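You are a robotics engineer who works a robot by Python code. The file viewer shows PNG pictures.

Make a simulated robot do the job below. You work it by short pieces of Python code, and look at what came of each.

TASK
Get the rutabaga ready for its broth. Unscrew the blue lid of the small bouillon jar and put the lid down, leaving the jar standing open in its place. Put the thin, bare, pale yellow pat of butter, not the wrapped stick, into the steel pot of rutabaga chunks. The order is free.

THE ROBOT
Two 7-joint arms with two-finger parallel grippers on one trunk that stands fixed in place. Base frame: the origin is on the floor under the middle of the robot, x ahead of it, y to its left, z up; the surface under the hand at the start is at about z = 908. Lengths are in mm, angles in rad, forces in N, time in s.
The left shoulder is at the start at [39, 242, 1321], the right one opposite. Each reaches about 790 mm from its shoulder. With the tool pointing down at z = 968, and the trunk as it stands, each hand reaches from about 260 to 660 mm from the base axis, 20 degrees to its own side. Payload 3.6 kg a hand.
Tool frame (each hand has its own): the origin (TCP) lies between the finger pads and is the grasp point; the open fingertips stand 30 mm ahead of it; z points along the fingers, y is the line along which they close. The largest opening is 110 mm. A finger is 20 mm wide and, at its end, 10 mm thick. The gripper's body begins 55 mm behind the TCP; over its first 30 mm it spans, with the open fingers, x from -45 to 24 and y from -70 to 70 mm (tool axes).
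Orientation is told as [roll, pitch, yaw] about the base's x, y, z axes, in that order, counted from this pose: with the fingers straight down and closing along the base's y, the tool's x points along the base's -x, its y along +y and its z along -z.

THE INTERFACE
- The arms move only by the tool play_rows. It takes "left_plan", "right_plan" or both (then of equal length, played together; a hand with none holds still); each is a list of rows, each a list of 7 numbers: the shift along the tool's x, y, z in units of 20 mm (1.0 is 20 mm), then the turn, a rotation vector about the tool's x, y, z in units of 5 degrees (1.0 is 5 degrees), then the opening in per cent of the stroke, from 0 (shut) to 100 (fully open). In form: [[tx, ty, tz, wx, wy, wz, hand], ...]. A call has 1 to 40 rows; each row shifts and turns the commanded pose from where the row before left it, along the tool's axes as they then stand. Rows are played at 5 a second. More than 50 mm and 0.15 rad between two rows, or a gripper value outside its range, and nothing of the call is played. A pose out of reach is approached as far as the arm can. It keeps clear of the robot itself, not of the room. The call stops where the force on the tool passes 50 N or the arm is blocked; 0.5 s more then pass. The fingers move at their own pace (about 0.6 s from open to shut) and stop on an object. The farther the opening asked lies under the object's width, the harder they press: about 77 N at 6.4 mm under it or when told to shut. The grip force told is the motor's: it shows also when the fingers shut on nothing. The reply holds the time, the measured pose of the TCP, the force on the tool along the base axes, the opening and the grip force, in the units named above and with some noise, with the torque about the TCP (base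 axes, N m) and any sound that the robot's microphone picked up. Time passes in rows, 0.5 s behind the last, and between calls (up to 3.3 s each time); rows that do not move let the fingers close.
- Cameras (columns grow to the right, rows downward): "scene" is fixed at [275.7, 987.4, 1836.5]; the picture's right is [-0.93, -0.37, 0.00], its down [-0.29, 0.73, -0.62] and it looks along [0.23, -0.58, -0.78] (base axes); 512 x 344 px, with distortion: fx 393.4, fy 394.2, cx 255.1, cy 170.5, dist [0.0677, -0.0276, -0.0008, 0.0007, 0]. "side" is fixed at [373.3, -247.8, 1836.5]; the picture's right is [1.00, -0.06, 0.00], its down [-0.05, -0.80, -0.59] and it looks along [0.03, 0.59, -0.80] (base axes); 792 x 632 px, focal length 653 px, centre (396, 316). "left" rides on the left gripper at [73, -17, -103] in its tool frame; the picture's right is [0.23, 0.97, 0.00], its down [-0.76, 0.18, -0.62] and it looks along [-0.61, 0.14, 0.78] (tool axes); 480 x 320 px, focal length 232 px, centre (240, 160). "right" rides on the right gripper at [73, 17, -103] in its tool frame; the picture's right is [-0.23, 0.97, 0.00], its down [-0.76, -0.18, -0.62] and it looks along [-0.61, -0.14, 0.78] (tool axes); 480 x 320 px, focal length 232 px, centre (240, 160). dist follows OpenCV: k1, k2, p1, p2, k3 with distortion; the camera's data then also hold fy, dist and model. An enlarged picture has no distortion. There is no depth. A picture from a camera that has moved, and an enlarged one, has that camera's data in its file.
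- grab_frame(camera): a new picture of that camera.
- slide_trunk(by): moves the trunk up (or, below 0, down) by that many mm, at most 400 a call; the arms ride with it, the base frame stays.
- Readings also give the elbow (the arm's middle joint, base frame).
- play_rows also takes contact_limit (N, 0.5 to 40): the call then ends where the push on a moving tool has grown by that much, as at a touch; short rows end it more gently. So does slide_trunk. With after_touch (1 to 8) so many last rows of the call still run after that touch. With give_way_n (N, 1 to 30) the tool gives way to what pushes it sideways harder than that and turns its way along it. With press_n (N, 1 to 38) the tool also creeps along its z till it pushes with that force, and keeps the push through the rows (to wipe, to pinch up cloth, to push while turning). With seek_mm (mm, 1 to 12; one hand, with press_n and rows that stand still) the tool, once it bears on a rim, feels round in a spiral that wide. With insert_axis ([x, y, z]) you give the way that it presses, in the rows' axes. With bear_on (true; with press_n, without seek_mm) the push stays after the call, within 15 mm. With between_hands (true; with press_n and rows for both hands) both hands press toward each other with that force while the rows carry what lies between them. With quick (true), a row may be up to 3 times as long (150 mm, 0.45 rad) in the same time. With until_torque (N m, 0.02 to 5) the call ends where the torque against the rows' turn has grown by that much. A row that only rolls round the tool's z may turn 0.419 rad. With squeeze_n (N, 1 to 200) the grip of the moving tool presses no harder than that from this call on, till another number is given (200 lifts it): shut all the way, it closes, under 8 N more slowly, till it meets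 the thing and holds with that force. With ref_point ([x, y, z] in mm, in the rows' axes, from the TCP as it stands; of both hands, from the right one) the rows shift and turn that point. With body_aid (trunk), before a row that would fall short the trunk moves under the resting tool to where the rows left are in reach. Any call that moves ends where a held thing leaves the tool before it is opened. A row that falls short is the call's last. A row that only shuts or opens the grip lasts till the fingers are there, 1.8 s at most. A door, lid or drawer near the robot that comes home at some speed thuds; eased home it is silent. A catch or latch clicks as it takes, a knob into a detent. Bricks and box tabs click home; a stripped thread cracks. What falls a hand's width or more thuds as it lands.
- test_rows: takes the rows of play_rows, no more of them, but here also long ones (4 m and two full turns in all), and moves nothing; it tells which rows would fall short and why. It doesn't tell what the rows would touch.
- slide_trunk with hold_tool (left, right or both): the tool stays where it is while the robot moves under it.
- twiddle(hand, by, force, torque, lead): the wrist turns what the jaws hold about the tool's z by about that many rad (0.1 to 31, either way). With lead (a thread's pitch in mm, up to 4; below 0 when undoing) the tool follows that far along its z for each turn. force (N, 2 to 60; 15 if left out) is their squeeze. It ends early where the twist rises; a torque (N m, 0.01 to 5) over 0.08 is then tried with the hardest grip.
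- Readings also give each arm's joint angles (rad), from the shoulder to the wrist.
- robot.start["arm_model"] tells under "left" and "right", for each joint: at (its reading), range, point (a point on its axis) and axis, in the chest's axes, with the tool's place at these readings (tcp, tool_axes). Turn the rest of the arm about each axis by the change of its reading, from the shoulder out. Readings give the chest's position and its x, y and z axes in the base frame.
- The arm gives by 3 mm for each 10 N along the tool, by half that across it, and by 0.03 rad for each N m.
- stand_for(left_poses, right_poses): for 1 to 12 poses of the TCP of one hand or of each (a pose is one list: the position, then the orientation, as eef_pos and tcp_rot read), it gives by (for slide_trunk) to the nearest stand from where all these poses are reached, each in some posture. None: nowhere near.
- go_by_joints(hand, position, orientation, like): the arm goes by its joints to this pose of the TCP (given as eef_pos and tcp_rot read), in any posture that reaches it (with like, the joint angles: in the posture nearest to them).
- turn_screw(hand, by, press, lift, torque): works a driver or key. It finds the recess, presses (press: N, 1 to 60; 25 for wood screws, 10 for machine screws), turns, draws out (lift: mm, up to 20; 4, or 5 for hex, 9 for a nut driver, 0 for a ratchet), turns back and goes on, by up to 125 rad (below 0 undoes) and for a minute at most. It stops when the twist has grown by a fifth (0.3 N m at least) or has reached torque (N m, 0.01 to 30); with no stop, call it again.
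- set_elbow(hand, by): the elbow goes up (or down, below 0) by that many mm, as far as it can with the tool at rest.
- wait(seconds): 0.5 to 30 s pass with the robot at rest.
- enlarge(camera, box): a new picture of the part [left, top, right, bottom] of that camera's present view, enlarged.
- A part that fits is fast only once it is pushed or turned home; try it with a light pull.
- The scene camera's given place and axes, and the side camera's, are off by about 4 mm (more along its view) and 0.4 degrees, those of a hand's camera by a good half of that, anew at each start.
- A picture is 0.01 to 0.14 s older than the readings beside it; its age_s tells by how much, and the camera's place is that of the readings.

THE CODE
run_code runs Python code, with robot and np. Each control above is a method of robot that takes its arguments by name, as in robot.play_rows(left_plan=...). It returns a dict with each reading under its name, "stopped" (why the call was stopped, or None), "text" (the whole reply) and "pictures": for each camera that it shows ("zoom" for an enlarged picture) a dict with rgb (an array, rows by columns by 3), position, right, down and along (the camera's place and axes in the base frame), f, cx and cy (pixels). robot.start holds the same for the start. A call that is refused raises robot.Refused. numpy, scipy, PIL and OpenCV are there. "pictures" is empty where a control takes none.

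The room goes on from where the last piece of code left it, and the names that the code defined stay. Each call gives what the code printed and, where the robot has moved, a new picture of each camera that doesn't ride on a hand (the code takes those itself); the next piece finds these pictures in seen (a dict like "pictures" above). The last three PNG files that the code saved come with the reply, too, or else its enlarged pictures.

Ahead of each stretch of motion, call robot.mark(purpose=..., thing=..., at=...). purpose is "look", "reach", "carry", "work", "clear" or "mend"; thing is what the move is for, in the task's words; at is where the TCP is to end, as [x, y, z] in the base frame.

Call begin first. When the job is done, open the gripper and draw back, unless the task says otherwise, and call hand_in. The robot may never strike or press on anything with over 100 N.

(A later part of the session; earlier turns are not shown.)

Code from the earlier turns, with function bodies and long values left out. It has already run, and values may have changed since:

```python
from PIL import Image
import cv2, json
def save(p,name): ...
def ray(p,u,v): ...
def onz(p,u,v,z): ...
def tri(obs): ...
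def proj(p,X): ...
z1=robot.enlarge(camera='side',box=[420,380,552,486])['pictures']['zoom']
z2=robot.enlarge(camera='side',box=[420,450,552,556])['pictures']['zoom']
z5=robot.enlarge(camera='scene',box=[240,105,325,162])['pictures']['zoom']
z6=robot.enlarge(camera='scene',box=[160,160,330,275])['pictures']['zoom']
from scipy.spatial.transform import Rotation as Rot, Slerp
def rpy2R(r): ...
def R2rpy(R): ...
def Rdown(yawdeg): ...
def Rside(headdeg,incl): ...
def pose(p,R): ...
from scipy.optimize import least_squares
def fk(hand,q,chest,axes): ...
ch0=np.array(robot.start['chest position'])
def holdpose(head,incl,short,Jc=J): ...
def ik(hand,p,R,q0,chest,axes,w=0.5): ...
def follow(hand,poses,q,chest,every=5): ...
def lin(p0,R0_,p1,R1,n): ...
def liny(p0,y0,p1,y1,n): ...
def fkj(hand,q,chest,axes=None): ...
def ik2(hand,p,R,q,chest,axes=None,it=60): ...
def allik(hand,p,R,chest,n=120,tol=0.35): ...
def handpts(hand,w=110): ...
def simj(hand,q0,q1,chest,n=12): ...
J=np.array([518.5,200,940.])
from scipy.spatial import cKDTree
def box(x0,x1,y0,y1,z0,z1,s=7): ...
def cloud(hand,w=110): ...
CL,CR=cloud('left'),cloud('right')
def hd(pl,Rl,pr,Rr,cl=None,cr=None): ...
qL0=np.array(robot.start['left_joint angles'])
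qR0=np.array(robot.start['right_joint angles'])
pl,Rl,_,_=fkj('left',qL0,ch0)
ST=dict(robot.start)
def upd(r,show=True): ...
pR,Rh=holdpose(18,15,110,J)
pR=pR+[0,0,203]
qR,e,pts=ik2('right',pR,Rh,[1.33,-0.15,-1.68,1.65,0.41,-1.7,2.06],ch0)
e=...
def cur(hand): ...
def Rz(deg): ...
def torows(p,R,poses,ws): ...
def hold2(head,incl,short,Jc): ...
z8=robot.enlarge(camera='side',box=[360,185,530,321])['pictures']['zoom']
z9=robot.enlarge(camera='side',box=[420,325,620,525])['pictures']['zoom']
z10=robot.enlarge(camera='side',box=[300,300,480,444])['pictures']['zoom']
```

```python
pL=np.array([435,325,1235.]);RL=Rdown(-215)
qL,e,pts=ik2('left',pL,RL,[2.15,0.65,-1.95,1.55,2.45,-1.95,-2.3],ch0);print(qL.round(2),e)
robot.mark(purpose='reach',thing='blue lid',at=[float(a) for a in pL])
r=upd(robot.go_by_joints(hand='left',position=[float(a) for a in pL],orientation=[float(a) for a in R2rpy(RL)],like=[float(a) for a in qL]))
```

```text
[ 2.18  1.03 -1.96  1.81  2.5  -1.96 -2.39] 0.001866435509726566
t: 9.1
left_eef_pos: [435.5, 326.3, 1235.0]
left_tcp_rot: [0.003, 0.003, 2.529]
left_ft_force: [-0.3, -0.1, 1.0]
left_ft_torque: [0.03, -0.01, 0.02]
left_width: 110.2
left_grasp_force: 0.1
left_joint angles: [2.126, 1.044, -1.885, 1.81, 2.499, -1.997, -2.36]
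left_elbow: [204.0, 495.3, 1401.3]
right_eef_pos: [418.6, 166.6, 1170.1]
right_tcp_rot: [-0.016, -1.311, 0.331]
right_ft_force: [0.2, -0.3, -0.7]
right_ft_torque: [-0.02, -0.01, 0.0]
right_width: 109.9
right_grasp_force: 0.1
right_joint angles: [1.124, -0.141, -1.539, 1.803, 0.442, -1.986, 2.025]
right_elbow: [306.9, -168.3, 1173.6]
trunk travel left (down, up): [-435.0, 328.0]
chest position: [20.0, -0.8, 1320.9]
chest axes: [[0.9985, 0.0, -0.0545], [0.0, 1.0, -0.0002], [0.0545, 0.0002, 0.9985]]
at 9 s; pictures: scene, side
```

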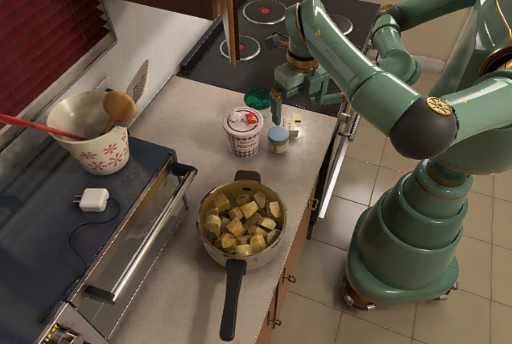

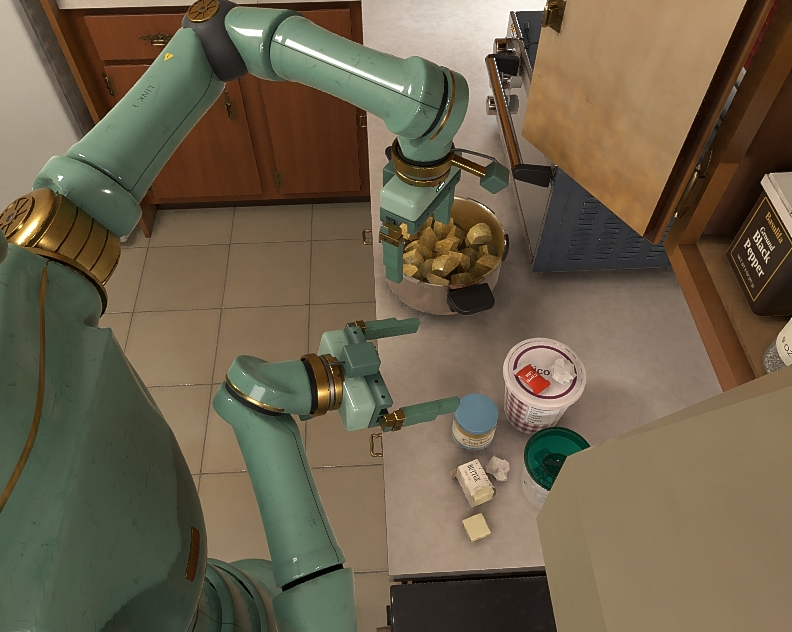

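```python
print('helper handle',tri([(z8,622,560),(z6,465/2,63/2)]),tri([(z8,460,585),(z6,598/2,76/2)]))
print('lug',tri([(z8,271,455),(z6,700/2,192/2)]),tri([(z8,690,228),(z6,216/2,376/2)]))
print('chunks',tri([(z8,572,176),(z6,272/2,355/2)]),tri([(z8,433,240),(z6,456/2,345/2)]),tri([(z8,463,360),(z6,478/2,287/2)]))
hl2=robot.grab_frame(camera='left')['pictures']['left']
robot.mark(purpose='reach',thing='bouillon jar',at=[418.6,166.6,992.])
r=upd(robot.slide_trunk(by=-178))
```

```text
helper handle (array([569.5, 386.8, 993. ]), [0.5, 0.5]) (array([510.1, 375.1, 998.3]), [0.2, 0.2])
lug (array([ 445.9,  426.1, 1010.7]), [2.6, 2.6]) (array([616.8, 562.5, 969.5]), [7.9, 7.9])
chunks (array([ 576.4,  563.1, 1004.2]), [1.9, 1.9]) (array([ 514.3,  530.8, 1004.8]), [3.4, 3.4]) (array([522.7, 489.3, 983.7]), [3.1, 3.1])
t: 11.8
left_eef_pos: [434.9, 324.1, 1057.3]
left_tcp_rot: [-0.002, 0.002, 2.532]
left_ft_force: [-0.3, -0.3, 0.7]
left_ft_torque: [-0.02, -0.01, 0.03]
left_width: 110.2
left_grasp_force: 0.1
left_joint angles: [1.906, 1.168, -1.384, 2.005, 2.611, -2.316, -2.032]
left_elbow: [235.2, 517.0, 1169.5]
right_eef_pos: [417.5, 167.0, 994.6]
right_tcp_rot: [-0.014, -1.309, 0.332]
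right_ft_force: [-0.5, -0.1, -0.1]
right_ft_torque: [0.01, 0.0, 0.0]
right_width: 109.9
right_grasp_force: 0.1
right_joint angles: [1.117, -0.19, -1.52, 1.902, 0.401, -2.157, 2.004]
right_elbow: [330.2, -154.7, 961.2]
trunk travel left (down, up): [-257.0, 506.0]
chest position: [68.2, -0.0, 1142.8]
chest axes: [[0.9821, 0.0, -0.1884], [0.0, 1.0, -0.0001], [0.1884, 0.0001, 0.9821]]
at 12 s; pictures: scene, side
```

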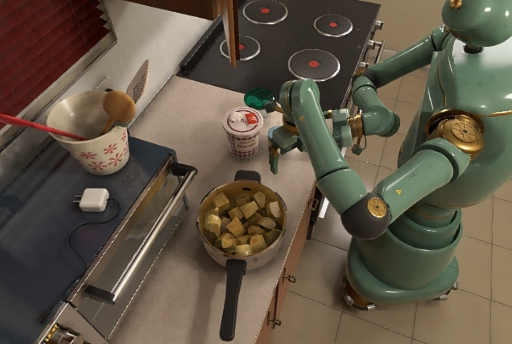

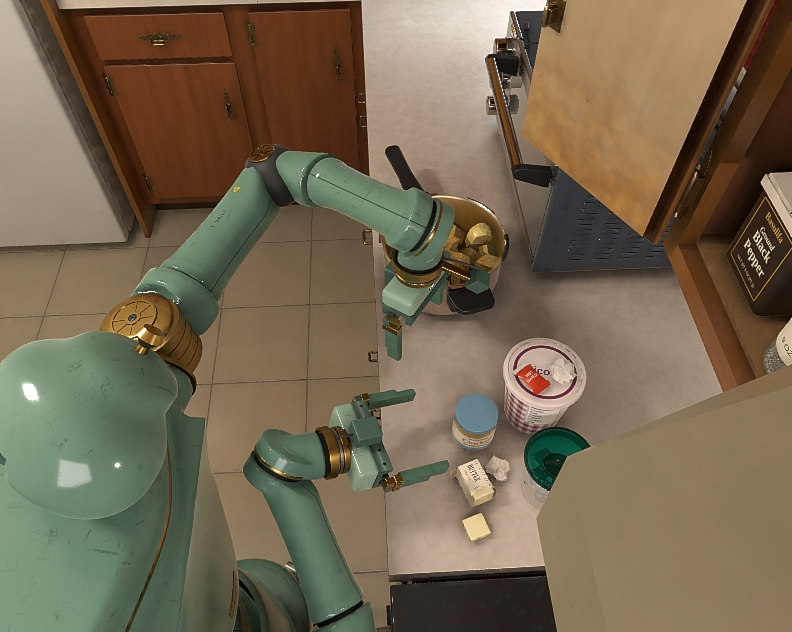

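```python
def cloud(hand,w=110):
    s=1 if hand=='right' else -1
    c=[box(-10,10,w/2,w/2+10,0,30,4),box(-10,10,-w/2-10,-w/2,0,30,4),box(-10,10,w/2,w/2+14.5,-45,0,4),box(-10,10,-w/2-14.5,-w/2,-45,0,4),
       box(-12,12,w/2,w/2+15,-65,-45),box(-12,12,-w/2-15,-w/2,-65,-45),box(-24,24,-54,54,-105,-55),box(-45,-24,-18,18,-103,-63)]
    ax=np.array([[-.23*s,.97,0],[-.76,-.18*s,-.62],[-.61,-.14*s,.78]])
    c.append(box(-14,14,-14,14,-14,14)@ax+[81,18.5*s,-115])
    th=np.linspace(0,2*np.pi,24,endpoint=False)
    for z in np.arange(-105,-230,-8): r=37 if z>-160 else 46;c.append(np.stack([r*np.cos(th),r*np.sin(th),0*th+z],1))
    return np.vstack(c)
def simrows(hand,poses,q=None,every=3):
    q=np.array(ST[hand+'_joint angles']) if q is None else q
    for i,(p,R) in enumerate(poses):
        q,e,pts=ik2(hand,np.array(p,float),R,q,ST['chest position'],ST['chest axes'])
        if i%every==every-1 or i==len(poses)-1 or e>2: print(i,np.round(p),q.round(2),'err %.1f'%e,'el',pts[3].round(),'wr',pts[5].round())
    return q
HEAD=12
p0,Rr0=cur('right');p1,Rr1=hold2(HEAD,15,88,J);p1=p1+[0,0,3]
n=22
base=lin(p0,Rr0,p1,Rr1@Rz(180),n)
PR=[(p0+(p1-p0)*np.array([t,t,t**2]),b[1]@Rz(-180*t)) for b,t in zip(base,np.linspace(0,1,n+1)[1:])]
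print('min z',[round((cloud('right',80)@R.T+p)[:,2].min()) for p,R in PR])
q=simrows('right',PR)
PR2=lin(p1,Rr1,*hold2(HEAD,15,17,J),5)
q=simrows('right',PR2,q)
rowsR=torows(p0,Rr0,PR+PR2,80)
print(robot.test_rows(right_plan=rowsR)['text'])
pl0,Rl0=cur('left')
PL=lin(pl0,Rl0,np.array([503,197,1075.]),Rdown(-222),n)
q=simrows('left',PL)
PL2=liny([503,197,1075.],-222,[503,197,997.],-222,2)+liny([503,197,997.],-222,[503,197,997.],70,14)
q=simrows('left',PL2,q)
print(robot.test_rows(left_plan=torows(pl0,Rl0,PL+PL2,76))['text'])
print([round(hd(*a,*b,cloud('left',80),cloud('right',80))) for a,b in zip(PL,PR)])
e1=robot.enlarge(camera='scene',box=[310,40,430,140])
```

```text
min z [925, 925, 925, 926, 930, 935, 938, 935, 933, 932, 931, 929, 928, 927, 928, 929, 931, 933, 937, 940, 939, 939]
2 [420. 169. 994.] [ 1.23 -0.2  -1.58  1.88  0.54 -2.22  1.74] err 0.0 el [ 346. -151.  988.] wr [ 245.  114. 1043.]
5 [422. 171. 992.] [ 1.35 -0.22 -1.66  1.86  0.68 -2.27  1.47] err 0.0 el [ 360. -146. 1019.] wr [ 246.  119. 1041.]
8 [425. 173. 990.] [ 1.48 -0.24 -1.73  1.83  0.82 -2.29  1.2 ] err 0.0 el [ 370. -138. 1052.] wr [ 248.  124. 1039.]
11 [427. 175. 986.] [ 1.6  -0.28 -1.82  1.81  0.94 -2.28  0.91] err 0.0 el [ 374. -128. 1086.] wr [ 250.  128. 1035.]
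14 [430. 177. 981.] [ 1.72 -0.33 -1.9   1.78  1.04 -2.23  0.6 ] err 0.0 el [ 373. -115. 1118.] wr [ 252.  133. 1030.]
17 [432. 180. 975.] [ 1.82 -0.39 -1.98  1.75  1.12 -2.17  0.27] err 0.0 el [ 366. -100. 1145.] wr [ 253.  138. 1024.]
20 [435. 182. 968.] [ 1.81 -0.4  -1.99  1.72  1.12 -2.17 -0.16] err 0.1 el [ 364.  -96. 1141.] wr [ 255.  142. 1017.]
21 [435. 182. 966.] [ 1.79 -0.4  -1.99  1.7   1.11 -2.17 -0.3 ] err 0.1 el [ 364.  -96. 1136.] wr [ 256.  144. 1015.]
2 [476. 191. 953.] [ 1.78 -0.4  -2.04  1.56  0.98 -1.95 -0.43] err 0.0 el [ 365.  -96. 1133.] wr [ 296.  153. 1002.]
4 [502. 197. 944.] [ 1.76 -0.4  -2.05  1.46  0.89 -1.82 -0.52] err 0.0 el [ 364.  -96. 1125.] wr [323. 158. 994.]
every row is in reach
2 [ 444.  307. 1060.] [ 1.91  1.1  -1.39  1.98  2.61 -2.31 -2.01] err 0.1 el [ 251.  507. 1170.] wr [ 444.  307. 1250.]
5 [ 453.  289. 1062.] [ 1.92  1.04 -1.39  1.95  2.61 -2.31 -2.  ] err 0.1 el [ 266.  496. 1173.] wr [ 453.  289. 1252.]
8 [ 463.  272. 1065.] [ 1.92  0.98 -1.4   1.92  2.61 -2.3  -1.99] err 0.1 el [ 282.  484. 1176.] wr [ 462.  272. 1255.]
11 [ 472.  255. 1067.] [ 1.92  0.92 -1.4   1.88  2.6  -2.3  -1.98] err 0.1 el [ 296.  472. 1179.] wr [ 472.  255. 1257.]
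14 [ 481.  237. 1069.] [ 1.93  0.85 -1.4   1.84  2.6  -2.3  -1.98] err 0.1 el [ 310.  458. 1182.] wr [ 481.  237. 1259.]
17 [ 491.  220. 1072.] [ 1.93  0.79 -1.4   1.79  2.59 -2.3  -1.98] err 0.1 el [ 323.  443. 1185.] wr [ 490.  220. 1262.]
20 [ 500.  203. 1074.] [ 1.93  0.73 -1.4   1.74  2.59 -2.3  -1.99] err 0.1 el [ 335.  428. 1187.] wr [ 500.  203. 1264.]
21 [ 503.  197. 1075.] [ 1.93  0.71 -1.4   1.72  2.59 -2.3  -1.99] err 0.1 el [ 338.  423. 1188.] wr [ 503.  197. 1265.]
2 [503. 197. 997.] [ 1.77  0.74 -1.43  1.79  2.34 -2.12 -1.73] err 0.0 el [ 337.  431. 1146.] wr [ 503.  197. 1187.]
5 [503. 197. 997.] [ 1.94  0.74 -1.65  1.79  2.33 -1.92 -0.75] err 0.0 el [ 333.  431. 1181.] wr [ 503.  197. 1187.]
8 [503. 197. 997.] [ 2.1   0.72 -1.87  1.79  2.34 -1.74  0.23] err 0.0 el [ 329.  426. 1216.] wr [ 503.  197. 1187.]
11 [503. 197. 997.] [ 2.26  0.67 -2.09  1.79  2.38 -1.56  1.2 ] err 0.0 el [ 323.  414. 1252.] wr [ 503.  197. 1187.]
14 [503. 197. 997.] [ 2.42  0.57 -2.33  1.79  2.46 -1.36  2.14] err 0.0 el [ 316.  391. 1292.] wr [ 503.  197. 1187.]
15 [503. 197. 997.] [ 2.47  0.52 -2.41  1.79  2.5  -1.28  2.44] err 0.0 el [ 313.  380. 1306.] wr [ 503.  197. 1187.]
every row is in reach
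[61, 62, 65, 70, 73, 77, 74, 62, 50, 38, 24, 14, 12, 12, 11, 19, 32, 44, 56, 68, 78, 75]
at 12 s; pictures: scene, side, 075_zoom.png
```

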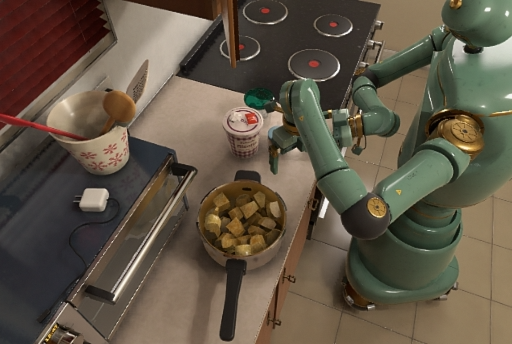

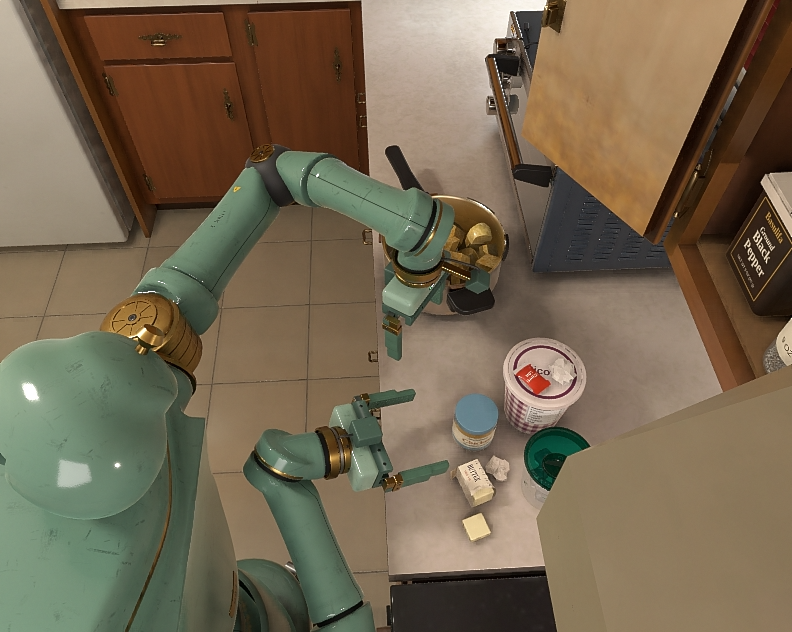

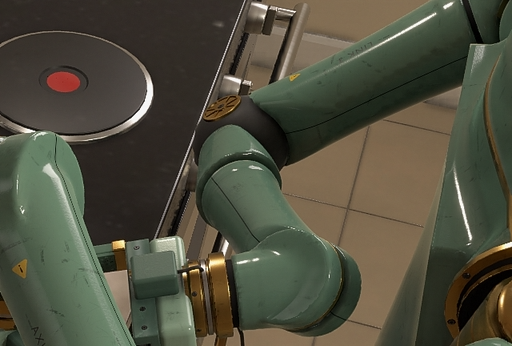

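```python
def bez(P,n):
    P=[np.array(a,float) for a in P];out=[]
    for t in np.linspace(0,1,n+1)[1:]:
        Q=P
        while len(Q)>1:Q=[a+(b-a)*t for a,b in zip(Q,Q[1:])]
        out.append(Q[0])
    return out
PL=[(p,b[1]) for p,b in zip(bez([pl0,[500,300,1085],[506,197,1070]],n),lin(pl0,Rl0,pl0,Rdown(-230),n))]
ds=[round(hd(*a,*b,cloud('left',80),cloud('right',80))) for a,b in zip(PL,PR)];print(ds)
rl=torows(pl0,Rl0,PL,80);rr=torows(p0,Rr0,PR,78)
t=robot.test_rows(left_plan=rl,right_plan=rr)['text'];print(t)
if min(ds)>20 and 'every row' in t:
    robot.mark(purpose='reach',thing='bouillon jar',at=[float(a) for a in p1])
    r=upd(robot.play_rows(left_plan=rl,right_plan=rr))
    hr3=robot.grab_frame(camera='right')['pictures']['right'];hl3=robot.grab_frame(camera='left')['pictures']['left']
    Image.fromarray(np.vstack([hr3['rgb'],hl3['rgb']]).astype(np.uint8)).resize((960,1280),Image.LANCZOS).save('h.png')
```

```text
[65, 69, 75, 82, 87, 92, 90, 79, 69, 56, 45, 35, 29, 29, 27, 29, 33, 43, 54, 64, 75, 71]
every row is in reach
t: 17.7
left_eef_pos: [504.5, 197.7, 1069.8]
left_tcp_rot: [0.008, 0.002, 2.269]
left_ft_force: [0.3, -0.1, 0.7]
left_ft_torque: [0.0, 0.02, -0.04]
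left_width: 80.0
left_grasp_force: 0.1
left_joint angles: [1.89, 0.705, -1.367, 1.714, 2.581, -2.327, -2.117]
left_elbow: [341.4, 420.2, 1181.3]
right_eef_pos: [435.3, 181.8, 964.1]
right_tcp_rot: [-0.013, 1.306, -2.951]
right_ft_force: [0.2, -0.5, 1.0]
right_ft_torque: [0.03, 0.03, 0.0]
right_width: 78.2
right_grasp_force: 0.1
right_joint angles: [1.628, -0.344, -1.899, 1.702, 0.988, -2.25, -0.417]
right_elbow: [368.5, -109.5, 1091.5]
left joints allow a turn about the tool's z of: [1.222, -5.934]
right joints allow a turn about the tool's z of: [3.316, -2.618]
trunk travel left (down, up): [-257.0, 506.0]
chest position: [68.6, 0.6, 1142.2]
chest axes: [[0.982, 0.0, -0.1891], [0.0, 1.0, -0.0002], [0.1891, 0.0002, 0.982]]
at 18 s; pictures: scene, side, h.png
```

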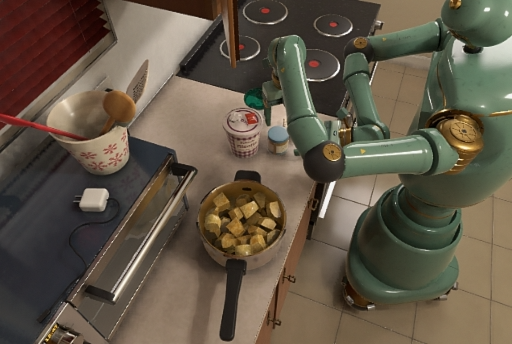

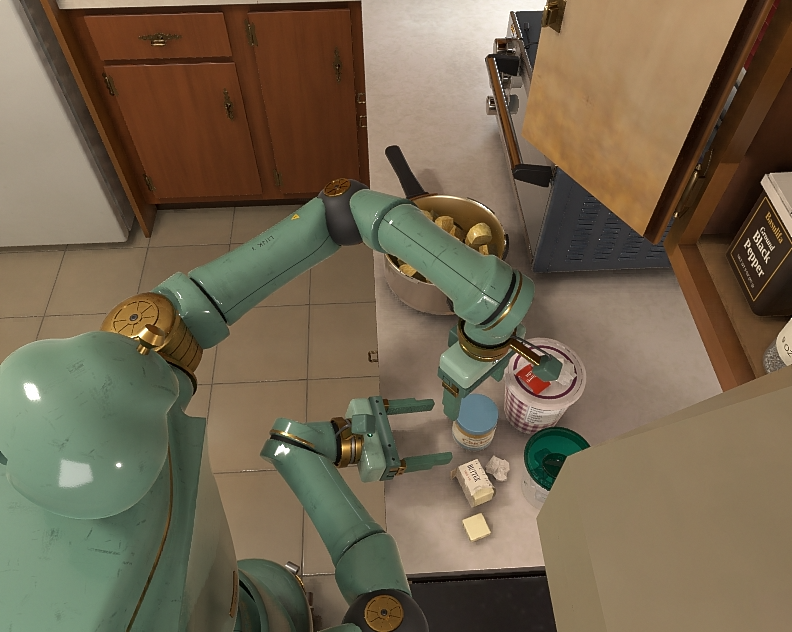

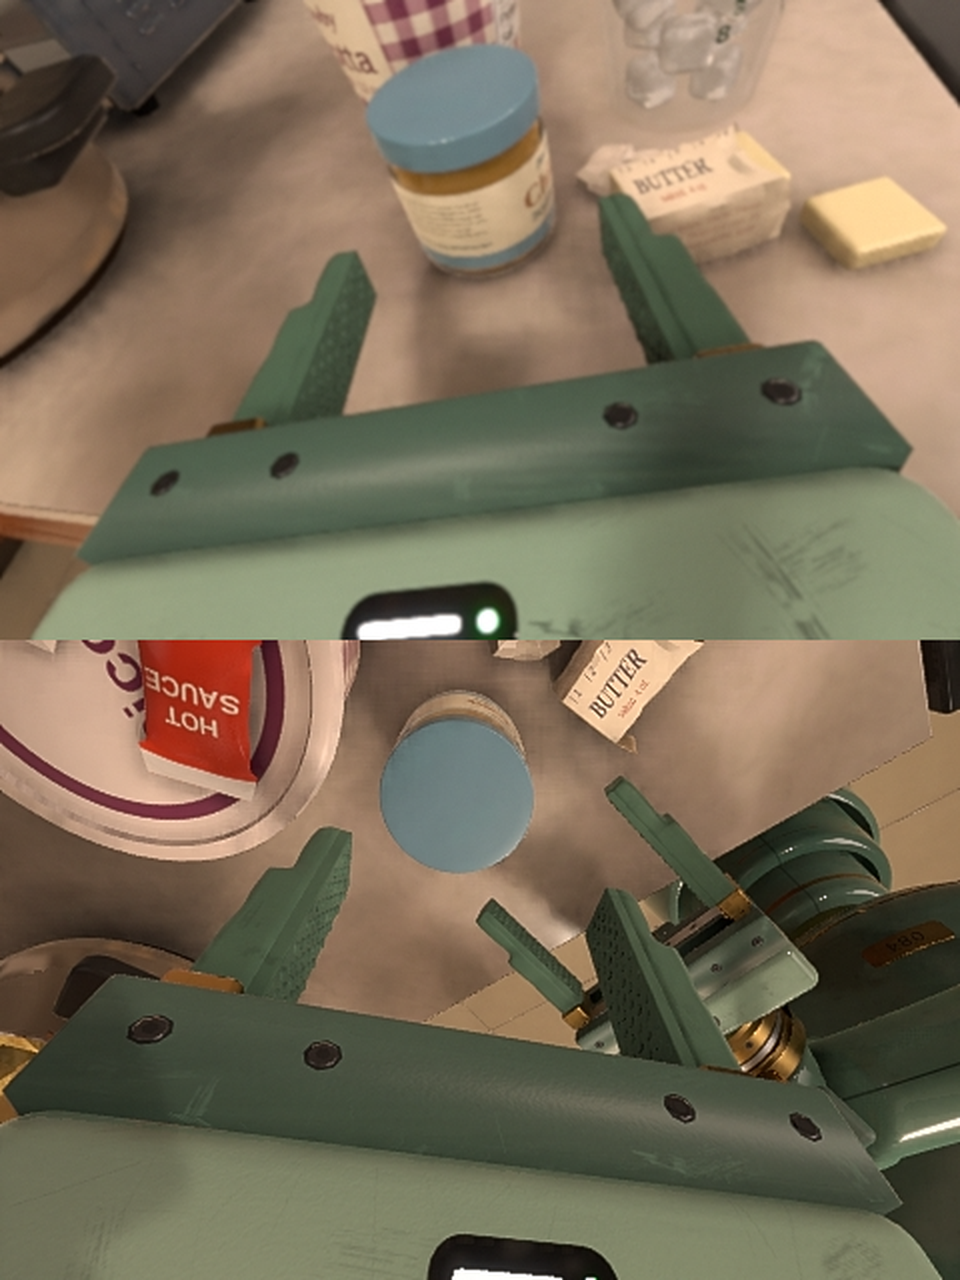

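```python
def circ(c,r,z,n=72):
    th=np.linspace(0,2*np.pi,n+1);return np.stack([c[0]+r*np.cos(th),c[1]+r*np.sin(th),0*th+z],1)
def fingl(hand):
    p,R=cur(hand);w=ST[hand+'_width'];L=[]
    for s in(-1,1):
        L.append(np.array([[10,s*w/2,-45],[10,s*w/2,30],[-10,s*w/2,30],[-10,s*w/2,-45]])@R.T+p)
        L.append(np.array([[10,s*w/2,30],[10,s*(w/2+10),30],[10,s*(w/2+10),0],[10,s*(w/2+14.5),0],[10,s*(w/2+14.5),-45]])@R.T+p)
    return L
def overlay(p,lines,name=None,k=2):
    im=cv2.resize(np.ascontiguousarray(p['rgb']).astype(np.uint8),None,fx=k,fy=k,interpolation=cv2.INTER_CUBIC)
    cols=[(255,0,0),(0,255,0),(255,255,0),(0,255,255),(255,0,255)]
    for i,L in enumerate(lines):
        uv=proj(p,L)*k
        cv2.polylines(im,[np.round(uv*16).astype(np.int32)],False,cols[i%5],1,cv2.LINE_AA,4)
    if name: Image.fromarray(im).save(name)
    return im
a1=robot.enlarge(camera='right',box=[135,10,360,160])['pictures']['zoom']
a2=robot.enlarge(camera='left',box=[130,0,355,150])['pictures']['zoom']
a3=robot.enlarge(camera='right',box=[360,70,480,150])['pictures']['zoom']
stick=np.array([[516.6,143.9,942],[486.2,133.8,942],[500.4,89.5,942],[531,99.5,942],[516.6,143.9,942]])
pat=np.array([[486.7,63.2,920],[515.8,72.2,920],[524.3,43.5,920],[495.5,34.7,920],[486.7,63.2,920]])
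L=[circ(J,32,979),circ(J,32,966),circ(J,33.5,910),circ([616,236],60,1030),stick,pat]+fingl('left')+fingl('right')
overlay(a1,L,'a1.png');overlay(a2,L,'a2.png');overlay(a3,L,'a3.png');
```

```text
at 18 s; pictures: a1.png, a2.png, a3.png
```

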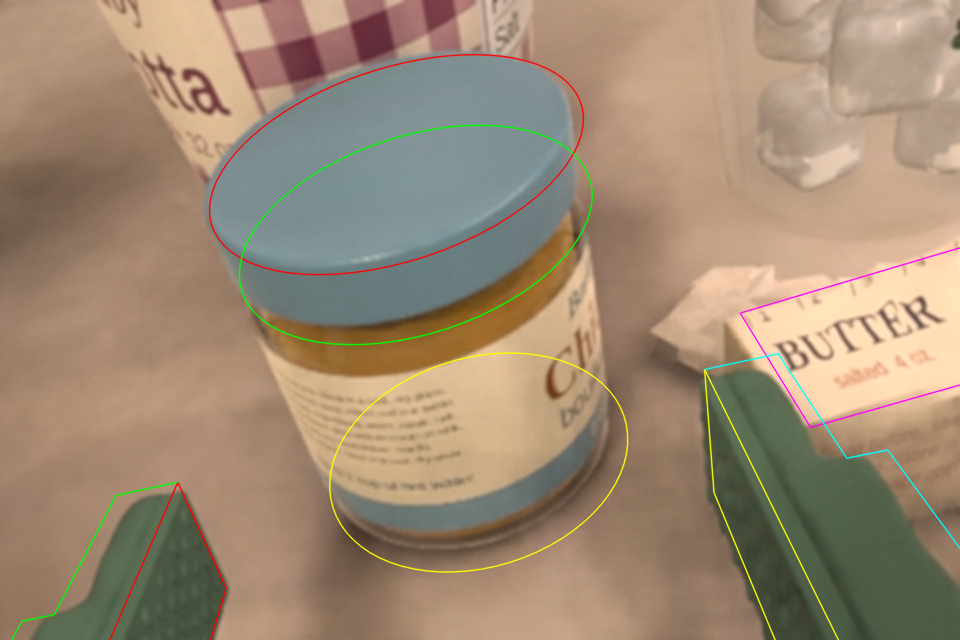

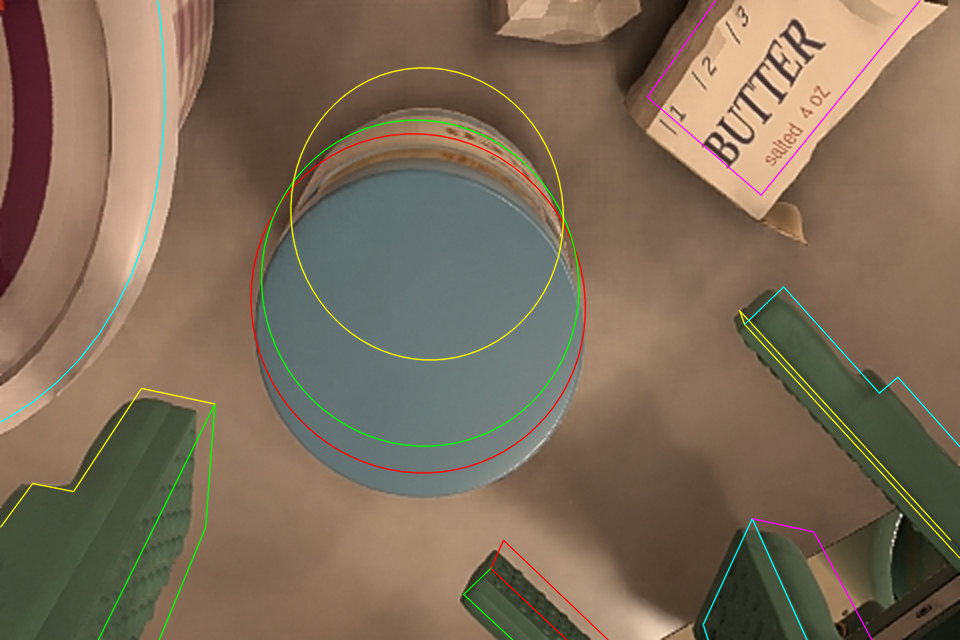

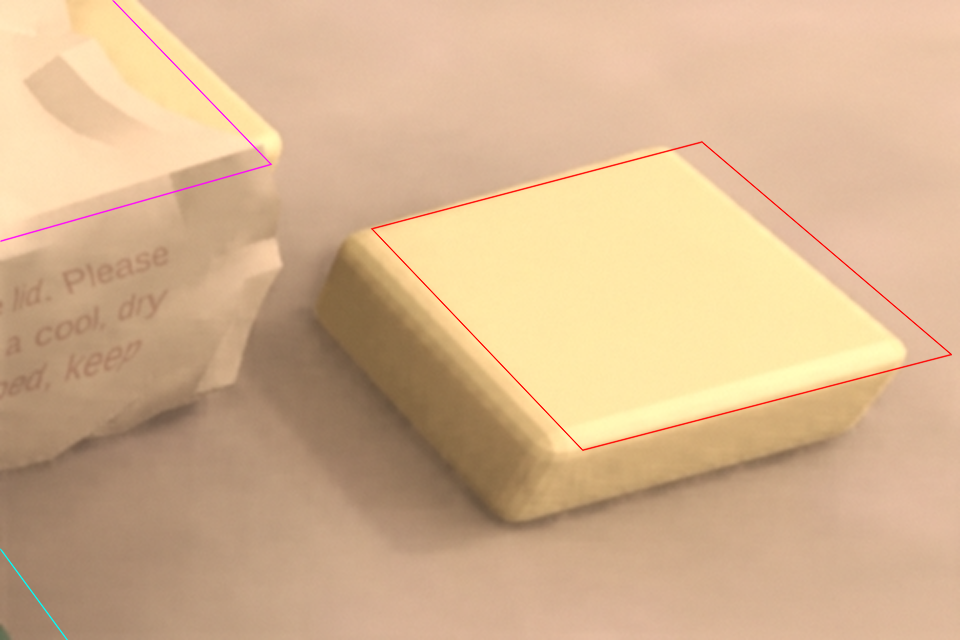

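```python
def avgzoom(cam,boxx,n=5):
    ps=[robot.enlarge(camera=cam,box=boxx)['pictures']['zoom'] for i in range(n)]
    p=dict(ps[0])
    for k in('position','right','down','along'): p[k]=np.mean([a[k] for a in ps],0)
    p['rgb']=np.mean([a['rgb'] for a in ps],0).astype(np.uint8)
    p['sd']=(np.std([a['position'] for a in ps],0).round(2),np.std([a['along'] for a in ps],0).round(4))
    return p
a1=avgzoom('right',[135,10,360,160]);a2=avgzoom('left',[130,0,355,150]);print(a1['sd'],a2['sd'],a1['position'],a2['position'])
def bluehull(p,seed):
    im=cv2.GaussianBlur(p['rgb'].astype(np.float32),(0,0),0.7)
    m=((im[...,2]-im[...,0])>2).astype(np.uint8)
    m=cv2.morphologyEx(m,cv2.MORPH_OPEN,np.ones((5,5),np.uint8))
    nlab,lab=cv2.connectedComponents(m);u,v=proj(p,seed)[0]
    ys,xs=np.nonzero(lab==lab[int(v),int(u)]);return cv2.convexHull(np.stack([xs,ys],1).astype(np.int32))[:,0]+0.5
TH=np.linspace(0,2*np.pi,36,endpoint=False);DIRS=np.stack([np.cos(TH),np.sin(TH)])
def lidres(p,h,x):
    P=np.vstack([circ(x,x[4]-1,x[2]),circ(x,x[4],x[2]-1),circ(x,x[4],x[2]-x[3])])
    dist=(np.array(x[:3])-p['position'])@p['along']
    return ((proj(p,P)@DIRS).max(0)-(h@DIRS).max(0)-0.3)*dist/p['f']
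views={'r':a1,'l':a2,'side':z1,'scene':z5}
H={k:bluehull(p,[518,200,979]) for k,p in views.items()}
for ks in (('r','l'),('side','scene'),('r','side'),('r','scene'),('l','side'),('l','scene'),('r','l','side','scene')):
    s=least_squares(lambda x:np.concatenate([lidres(views[k],H[k],x) for k in ks]),[518,200,979,12,32],loss='soft_l1')
    print(ks,s.x.round(1),np.abs(s.fun).reshape(len(ks),-1).mean(1).round(2))
print('stick corner',tri([(a1,728/2,320/2),(a2,646/2,130/2)]),tri([(a1,728/2,320/2),(a2,646/2,130/2),(z2,344,54)]),onz(a2,762/2,220/2,941),onz(a2,806/2,243/2,941))
print('paper',tri([(a1,651/2,331/2),(a2,496/2,33/2),(z2,445,31)]),onz(a2,570/2,45/2,922),onz(a2,605/2,37/2,922))
print('ric rim',onz(a2,178/2,130/2,1026),onz(a2,140/2,280/2,1026),onz(a2,60/2,385/2,1026))
for n_,a,b in [('A',(253,418),(550,450)),('B',(370,375),(350,235)),('C',(424,490),(668,145)),('D',(304,538),(910,352))]:
    print(n_,tri([(z2,*a),(a3,b[0]/2,b[1]/2)]))
A=onz(a3,550/2,450/2,920);o,d=ray(a3,510/2,524/2);print(A,o+d*(A[0]-o[0])/d[0])
```

```text
(array([0., 0., 0.]), array([0., 0., 0.])) (array([0., 0., 0.]), array([0., 0., 0.])) [ 361.8  148.7 1060.8] [ 565.4  154.7 1171.8]
('r', 'l') [514.6 201.4 982.8  11.   30.3] [0.97 1.11]
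('side', 'scene') [517.7 201.3 980.   10.3  31.5] [0.58 0.91]
('r', 'side') [518.7 201.4 980.1  10.5  31.4] [0.36 0.3 ]
('r', 'scene') [516.9 201.  981.   10.9  30.7] [0.32 0.77]
('l', 'side') [516.8 200.4 990.3  22.   29.4] [1.28 1.14]
('l', 'scene') [515.  203.3 983.6  11.7  30.4] [0.53 0.87]
('r', 'l', 'side', 'scene') [516.6 201.4 981.8  11.5  30.7] [0.59 2.02 1.3  0.75]
stick corner (array([512.1, 146.6, 944.1]), [0.6, 0.6]) (array([513.6, 145.9, 943.1]), [0.1, 2.1, 2.2]) [481.08070864 135.76405113 941.        ] [470.9075725  130.14703275 941.        ]
paper (array([543.5, 161.4, 918.8]), [0.2, 2.4, 2.5]) [530.53549803 151.15559227 922.        ] [527.26303813 144.42607486 922.        ]
ric rim [ 567.89616061  198.4627884  1026.        ] [ 558.16389504  216.80659241 1026.        ] [ 555.08969773  238.16904603 1026.        ]
A (array([486.1,  64.7, 919.5]), [1.2, 1.2])
B (array([515. ,  73.3, 919.3]), [0.8, 0.8])
C (array([524. ,  45.3, 919.3]), [0.9, 0.9])
D (array([495.1,  36.1, 919.2]), [1.6, 1.6])
[486.83605562  65.4745302  920.        ] [486.83605562  65.0825975  910.33943819]
at 18 s; pictures: 092_zoom.png, 093_zoom.png, 094_zoom.png
```

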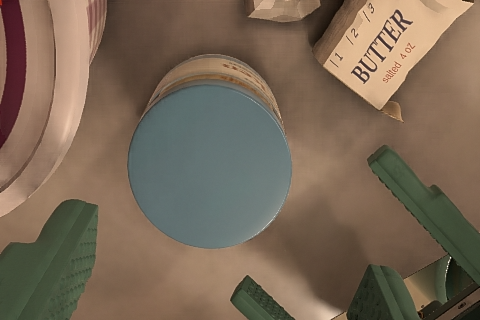

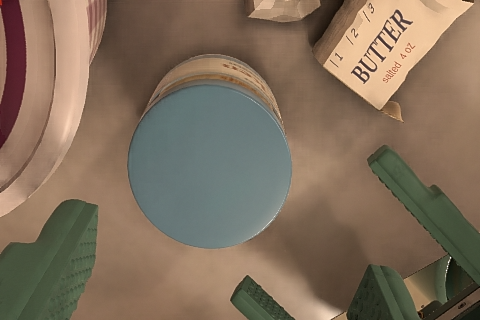

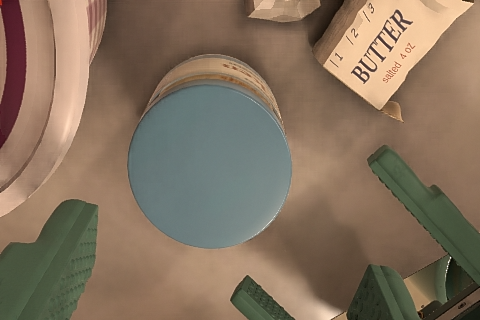

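```python
J=np.array([516,201.5,941.])
def ease(n): 
    t=np.linspace(0,1,n+1)[1:];return 0.5*t+0.5*(3*t**2-2*t**3)
def line(p0,Ra,p1,Rb,n):
    s=Slerp([0,1],Rot.from_matrix([Ra,Rb]));return [(p0+(np.array(p1,float)-p0)*t,s(min(t,1)).as_matrix()) for t in ease(n)]
p0,Rr0=cur('right');p1,Rr1=hold2(HEAD,15,17,J)
robot.mark(purpose='reach',thing='bouillon jar',at=[float(a) for a in p1])
rows=torows(p0,Rr0,line(p0,Rr0,p1,Rr1,7),73)+[[0,0,0,0,0,0,0]]
r=upd(robot.play_rows(right_plan=rows,squeeze_n=60))
b1=robot.enlarge(camera='left',box=[130,0,355,150])['pictures']['zoom']
b2=robot.grab_frame(camera='right')['pictures']['right']
L=[circ(J,31,981),circ(J,31,970)]+fingl('left')+fingl('right')
overlay(b1,L,'b1.png');overlay(b2,L,'b2.png');
```

```text
t: 20.6
left_eef_pos: [504.6, 197.7, 1069.7]
left_tcp_rot: [0.008, 0.002, 2.269]
left_ft_force: [0.1, 0.1, -0.2]
left_ft_torque: [0.01, 0.0, 0.03]
left_width: 80.0
left_grasp_force: 0.1
left_joint angles: [1.895, 0.705, -1.368, 1.714, 2.585, -2.328, -2.115]
left_elbow: [342.4, 424.4, 1180.9]
right_eef_pos: [500.6, 199.2, 945.7]
right_tcp_rot: [-0.01, 1.309, -2.944]
right_ft_force: [-0.1, 0.7, -0.7]
right_ft_torque: [0.01, 0.0, 0.04]
right_width: 61.7
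right_grasp_force: 53.0
right_joint angles: [1.6, -0.342, -1.915, 1.461, 0.747, -1.892, -0.653]
right_elbow: [366.8, -109.2, 1080.9]
right joints allow a turn about the tool's z of: [3.142, -2.443]
trunk travel left (down, up): [-257.0, 506.0]
chest position: [68.9, 0.1, 1143.2]
chest axes: [[0.9817, 0.0, -0.1903], [0.0, 1.0, -0.0003], [0.1903, 0.0003, 0.9817]]
at 21 s; pictures: scene, side, b1.png, b2.png
```

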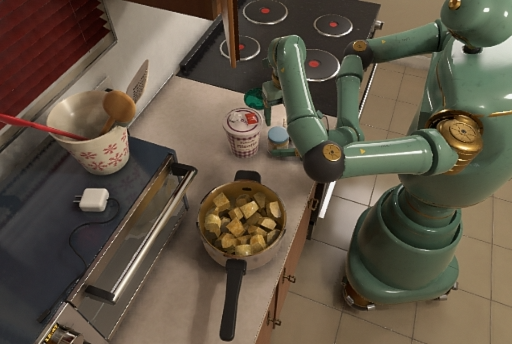

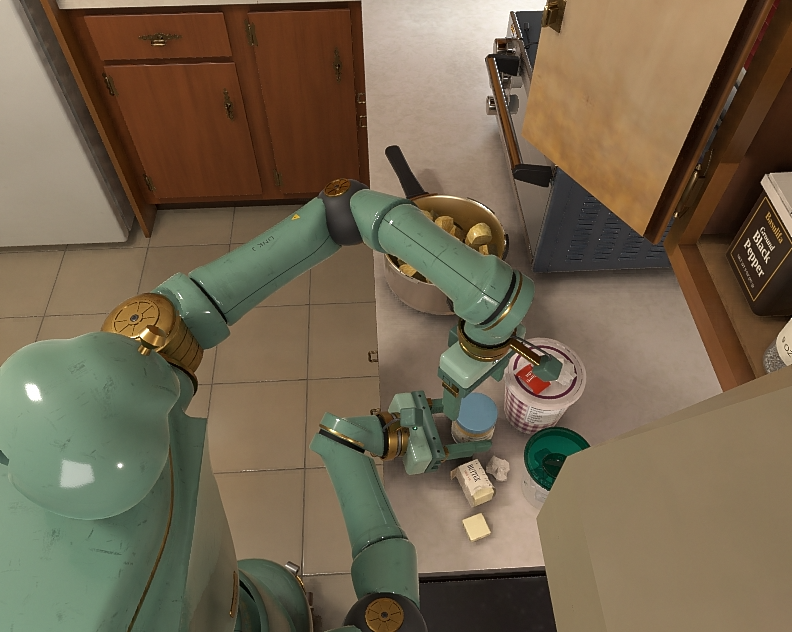

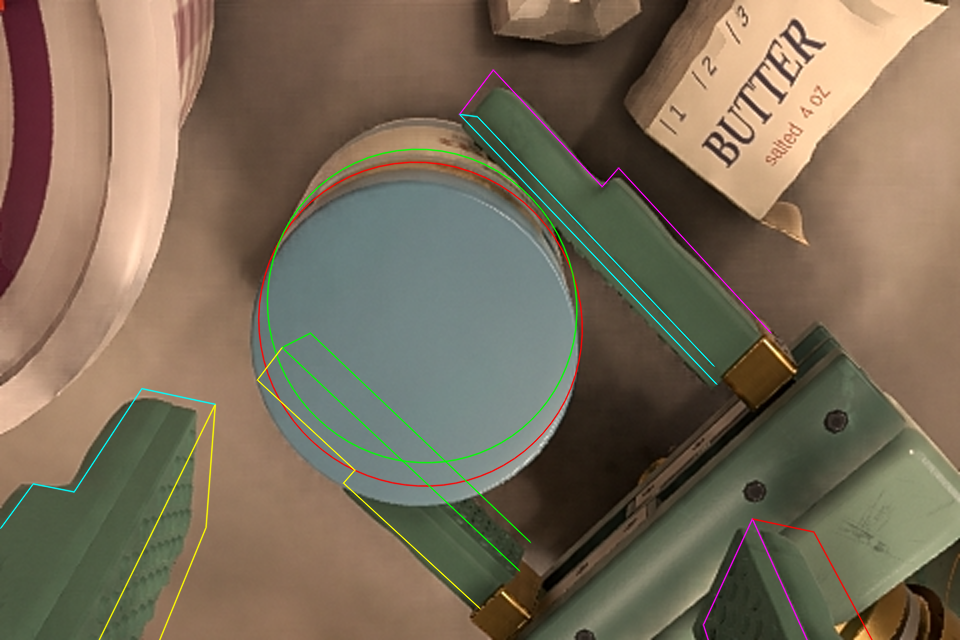

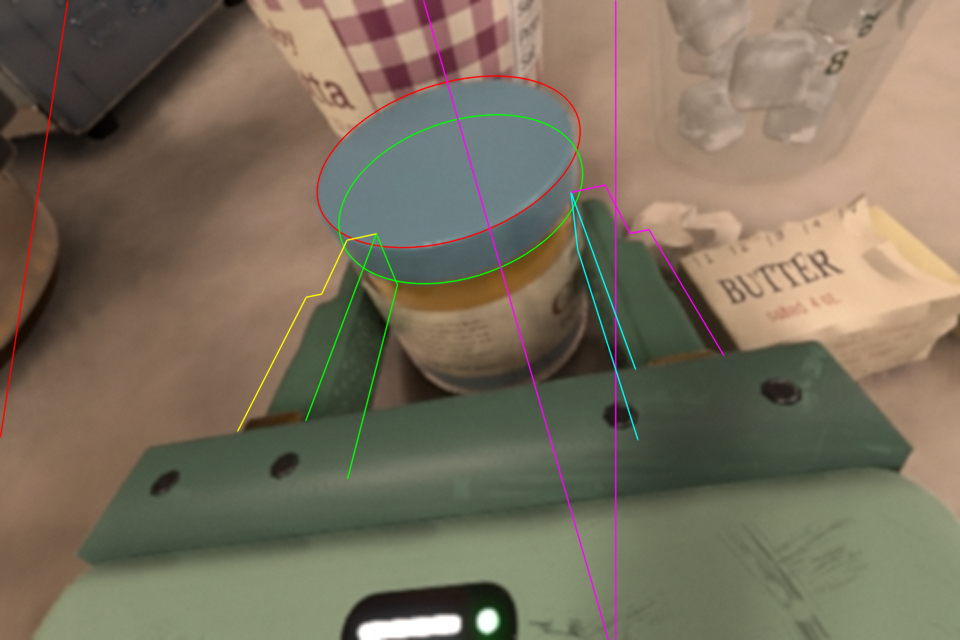

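```python
def nomcam(hand,pic,off=(0,0,0),P=None):
    s=1 if hand=='right' else -1
    p,R=cur(hand) if P is None else P;q=dict(pic)
    al=np.array([-0.6074,-0.1412*s,0.7817]);ri=np.array([-0.2265*s,0.974,0]);dn=np.cross(al,ri)
    q['position']=p+R@(np.array([73,17*s,-103.])+off);q['right']=R@ri;q['down']=R@dn;q['along']=R@al
    return q
b1n=nomcam('left',b1);b2n=nomcam('right',b2)
print(b1n['position']-b1['position'],b1n['along']-b1['along'],b2n['position']-b2['position'],b2n['along']-b2['along'])
b3=robot.enlarge(camera='side',box=[420,380,552,486])['pictures']['zoom']
b4=robot.enlarge(camera='scene',box=[240,105,325,162])['pictures']['zoom']
for nm,p in(('l nom',b1n),('l',b1),('r nom',b2n),('r',b2),('side',b3)):
    h=bluehull(p,[516,202,981])
    s=least_squares(lambda x:lidres(p,h,[x[0],x[1],981,11,x[2]]),[516,202,31],loss='soft_l1')
    s2=least_squares(lambda x:lidres(p,h,[x[0],x[1],x[2],11,31.2]),[516,202,981],loss='soft_l1')
    print(nm,s.x.round(1),np.abs(s.fun).mean().round(2),s2.x.round(1),np.abs(s2.fun).mean().round(2))
overlay(b1n,L,'b1.png');overlay(b3,L,'b3.png',1);overlay(b4,L,'b4.png');
```

```text
[-0.55209202 -1.30249937  1.00649965] [ 8.95957802e-04  8.40419056e-05 -4.58635882e-04] [-0.0234381   0.83296698  2.12536936] [-0.00119958 -0.00299925 -0.00174481]
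l nom [512.1 204.4  31.5] 0.36 [512.6 203.9 982.8] 0.36
l [512.7 205.4  31.3] 0.36 [512.9 205.2 981.9] 0.36
r nom [518.2 203.9  30.8] 0.24 [519.2 204.3 980.3] 0.24
r [515.7 202.5  29.9] 0.24 [519.2 203.9 978.6] 0.24
side [512.6 212.1  39. ] 5.42 [ 478.9  104.6 1185.4] 4.3
at 21 s; pictures: b1.png, b3.png, b4.png
```

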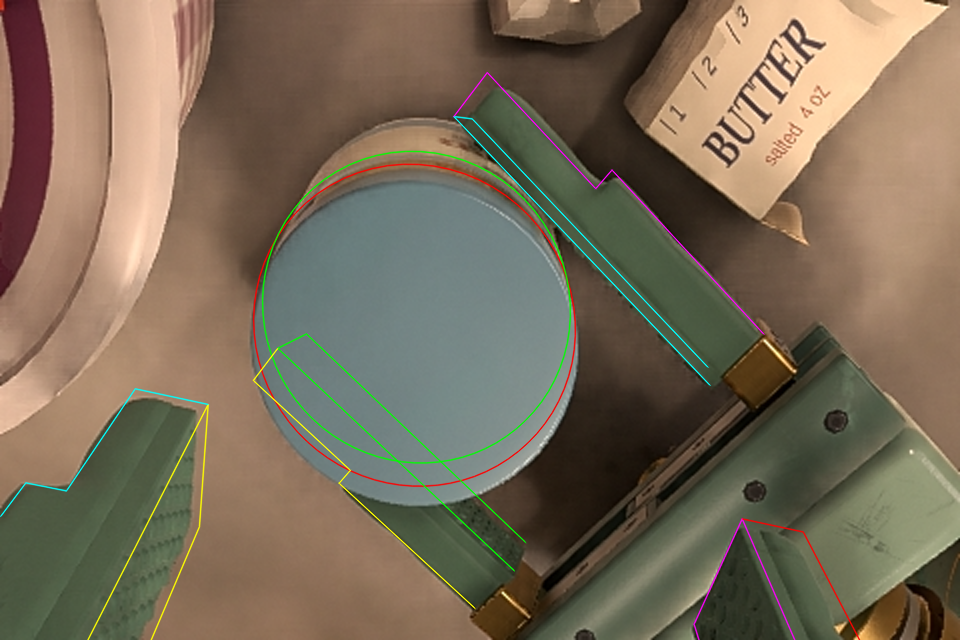

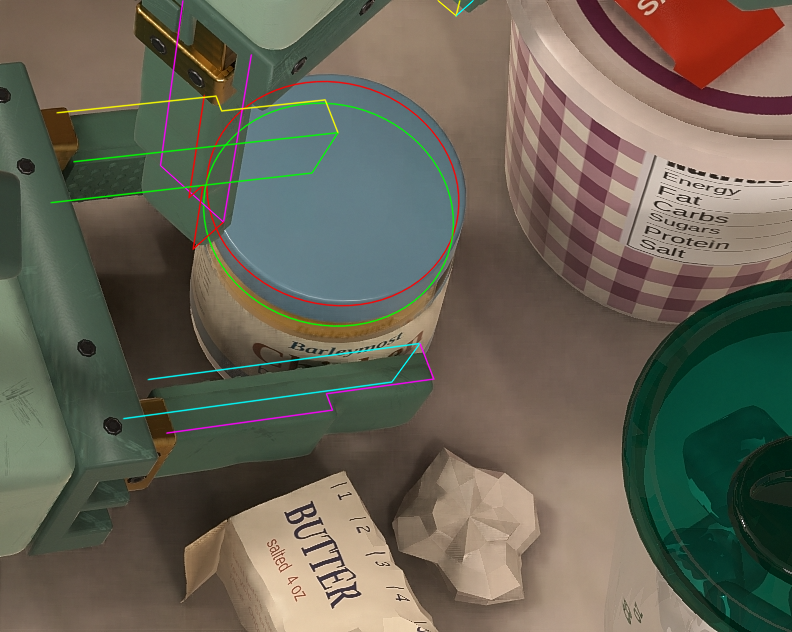

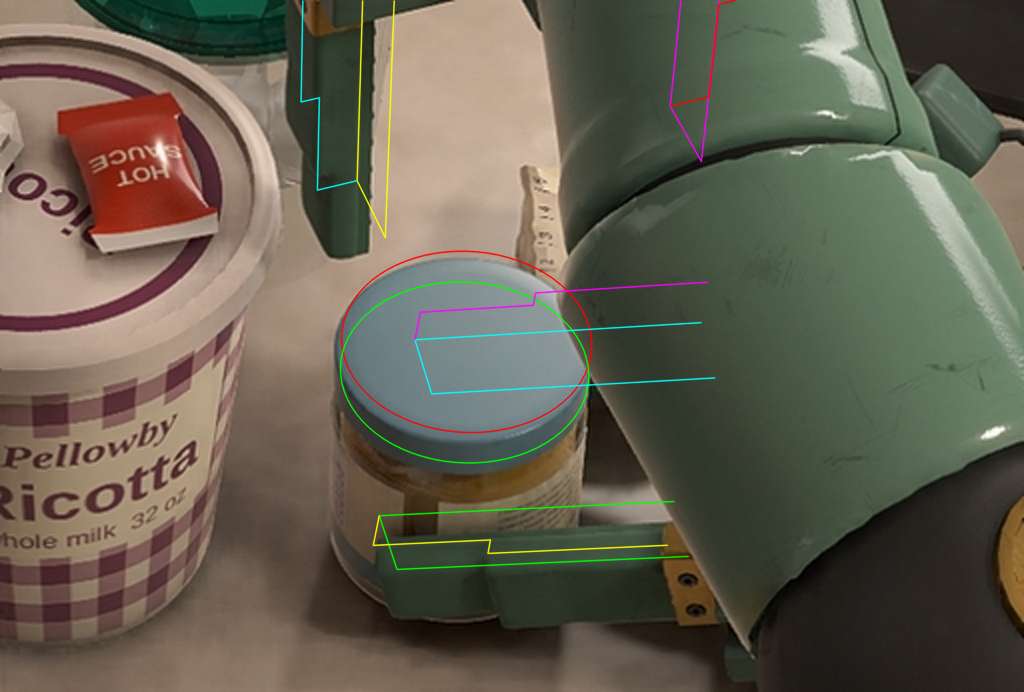

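```python
pr,Rr=cur('right');pl,Rl=cur('left')
hd_=np.array([np.cos(np.radians(HEAD)),np.sin(np.radians(HEAD)),0])
n=7
PRr=line(pr,Rr,pr-12*hd_,Rr,3);PRr+= [PRr[-1]]*(n-3)
tgt=np.array([512.8,204,1002.])-12*hd_
PLl=line(pl,Rl,tgt,Rdown(-235),n)
rl=torows(pl,Rl,PLl,75);rr=torows(pr,Rr,PRr,0)
t=robot.test_rows(left_plan=rl,right_plan=rr)['text'];print(t)
robot.mark(purpose='reach',thing='blue lid',at=[float(a) for a in tgt])
r=upd(robot.play_rows(left_plan=rl,right_plan=rr))
c1=robot.enlarge(camera='left',box=[130,50,355,200])['pictures']['zoom']
c2=robot.enlarge(camera='right',box=[120,10,345,160])['pictures']['zoom']
c3=robot.enlarge(camera='scene',box=[240,105,325,162])['pictures']['zoom']
pl,Rl=cur('left');c1n=nomcam('left',c1)
overlay(c1n,[circ(pl,31.2,982.5),circ(pl,31.2,971.5)]+fingl('left'),'c1.png');overlay(c2,[],'c2.png');overlay(c3,[],'c3.png');
```

```text
every row is in reach
t: 22.4
left_eef_pos: [502.6, 201.9, 1001.8]
left_tcp_rot: [0.001, 0.001, 2.181]
left_ft_force: [0.1, -0.1, -0.9]
left_ft_torque: [0.04, 0.01, 0.0]
left_width: 75.1
left_grasp_force: 0.1
left_joint angles: [1.686, 0.742, -1.3, 1.803, 2.375, -2.253, -2.239]
left_elbow: [337.7, 432.7, 1124.4]
right_eef_pos: [488.1, 196.7, 945.8]
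right_tcp_rot: [-0.01, 1.309, -2.944]
right_ft_force: [-0.3, -0.6, 0.1]
right_ft_torque: [-0.01, -0.01, 0.0]
right_width: 61.7
right_grasp_force: 53.3
right_joint angles: [1.581, -0.337, -1.904, 1.503, 0.759, -1.953, -0.632]
right_elbow: [365.3, -114.1, 1075.5]
left joints allow a turn about the tool's z of: [1.222, -5.934]
right joints allow a turn about the tool's z of: [2.967, -2.443]
trunk travel left (down, up): [-257.0, 506.0]
chest position: [68.9, 0.1, 1143.2]
chest axes: [[0.9817, -0.0001, -0.1903], [0.0, 1.0, -0.0003], [0.1903, 0.0003, 0.9817]]
at 22 s; pictures: scene, side, c1.png, c2.png, c3.png
```

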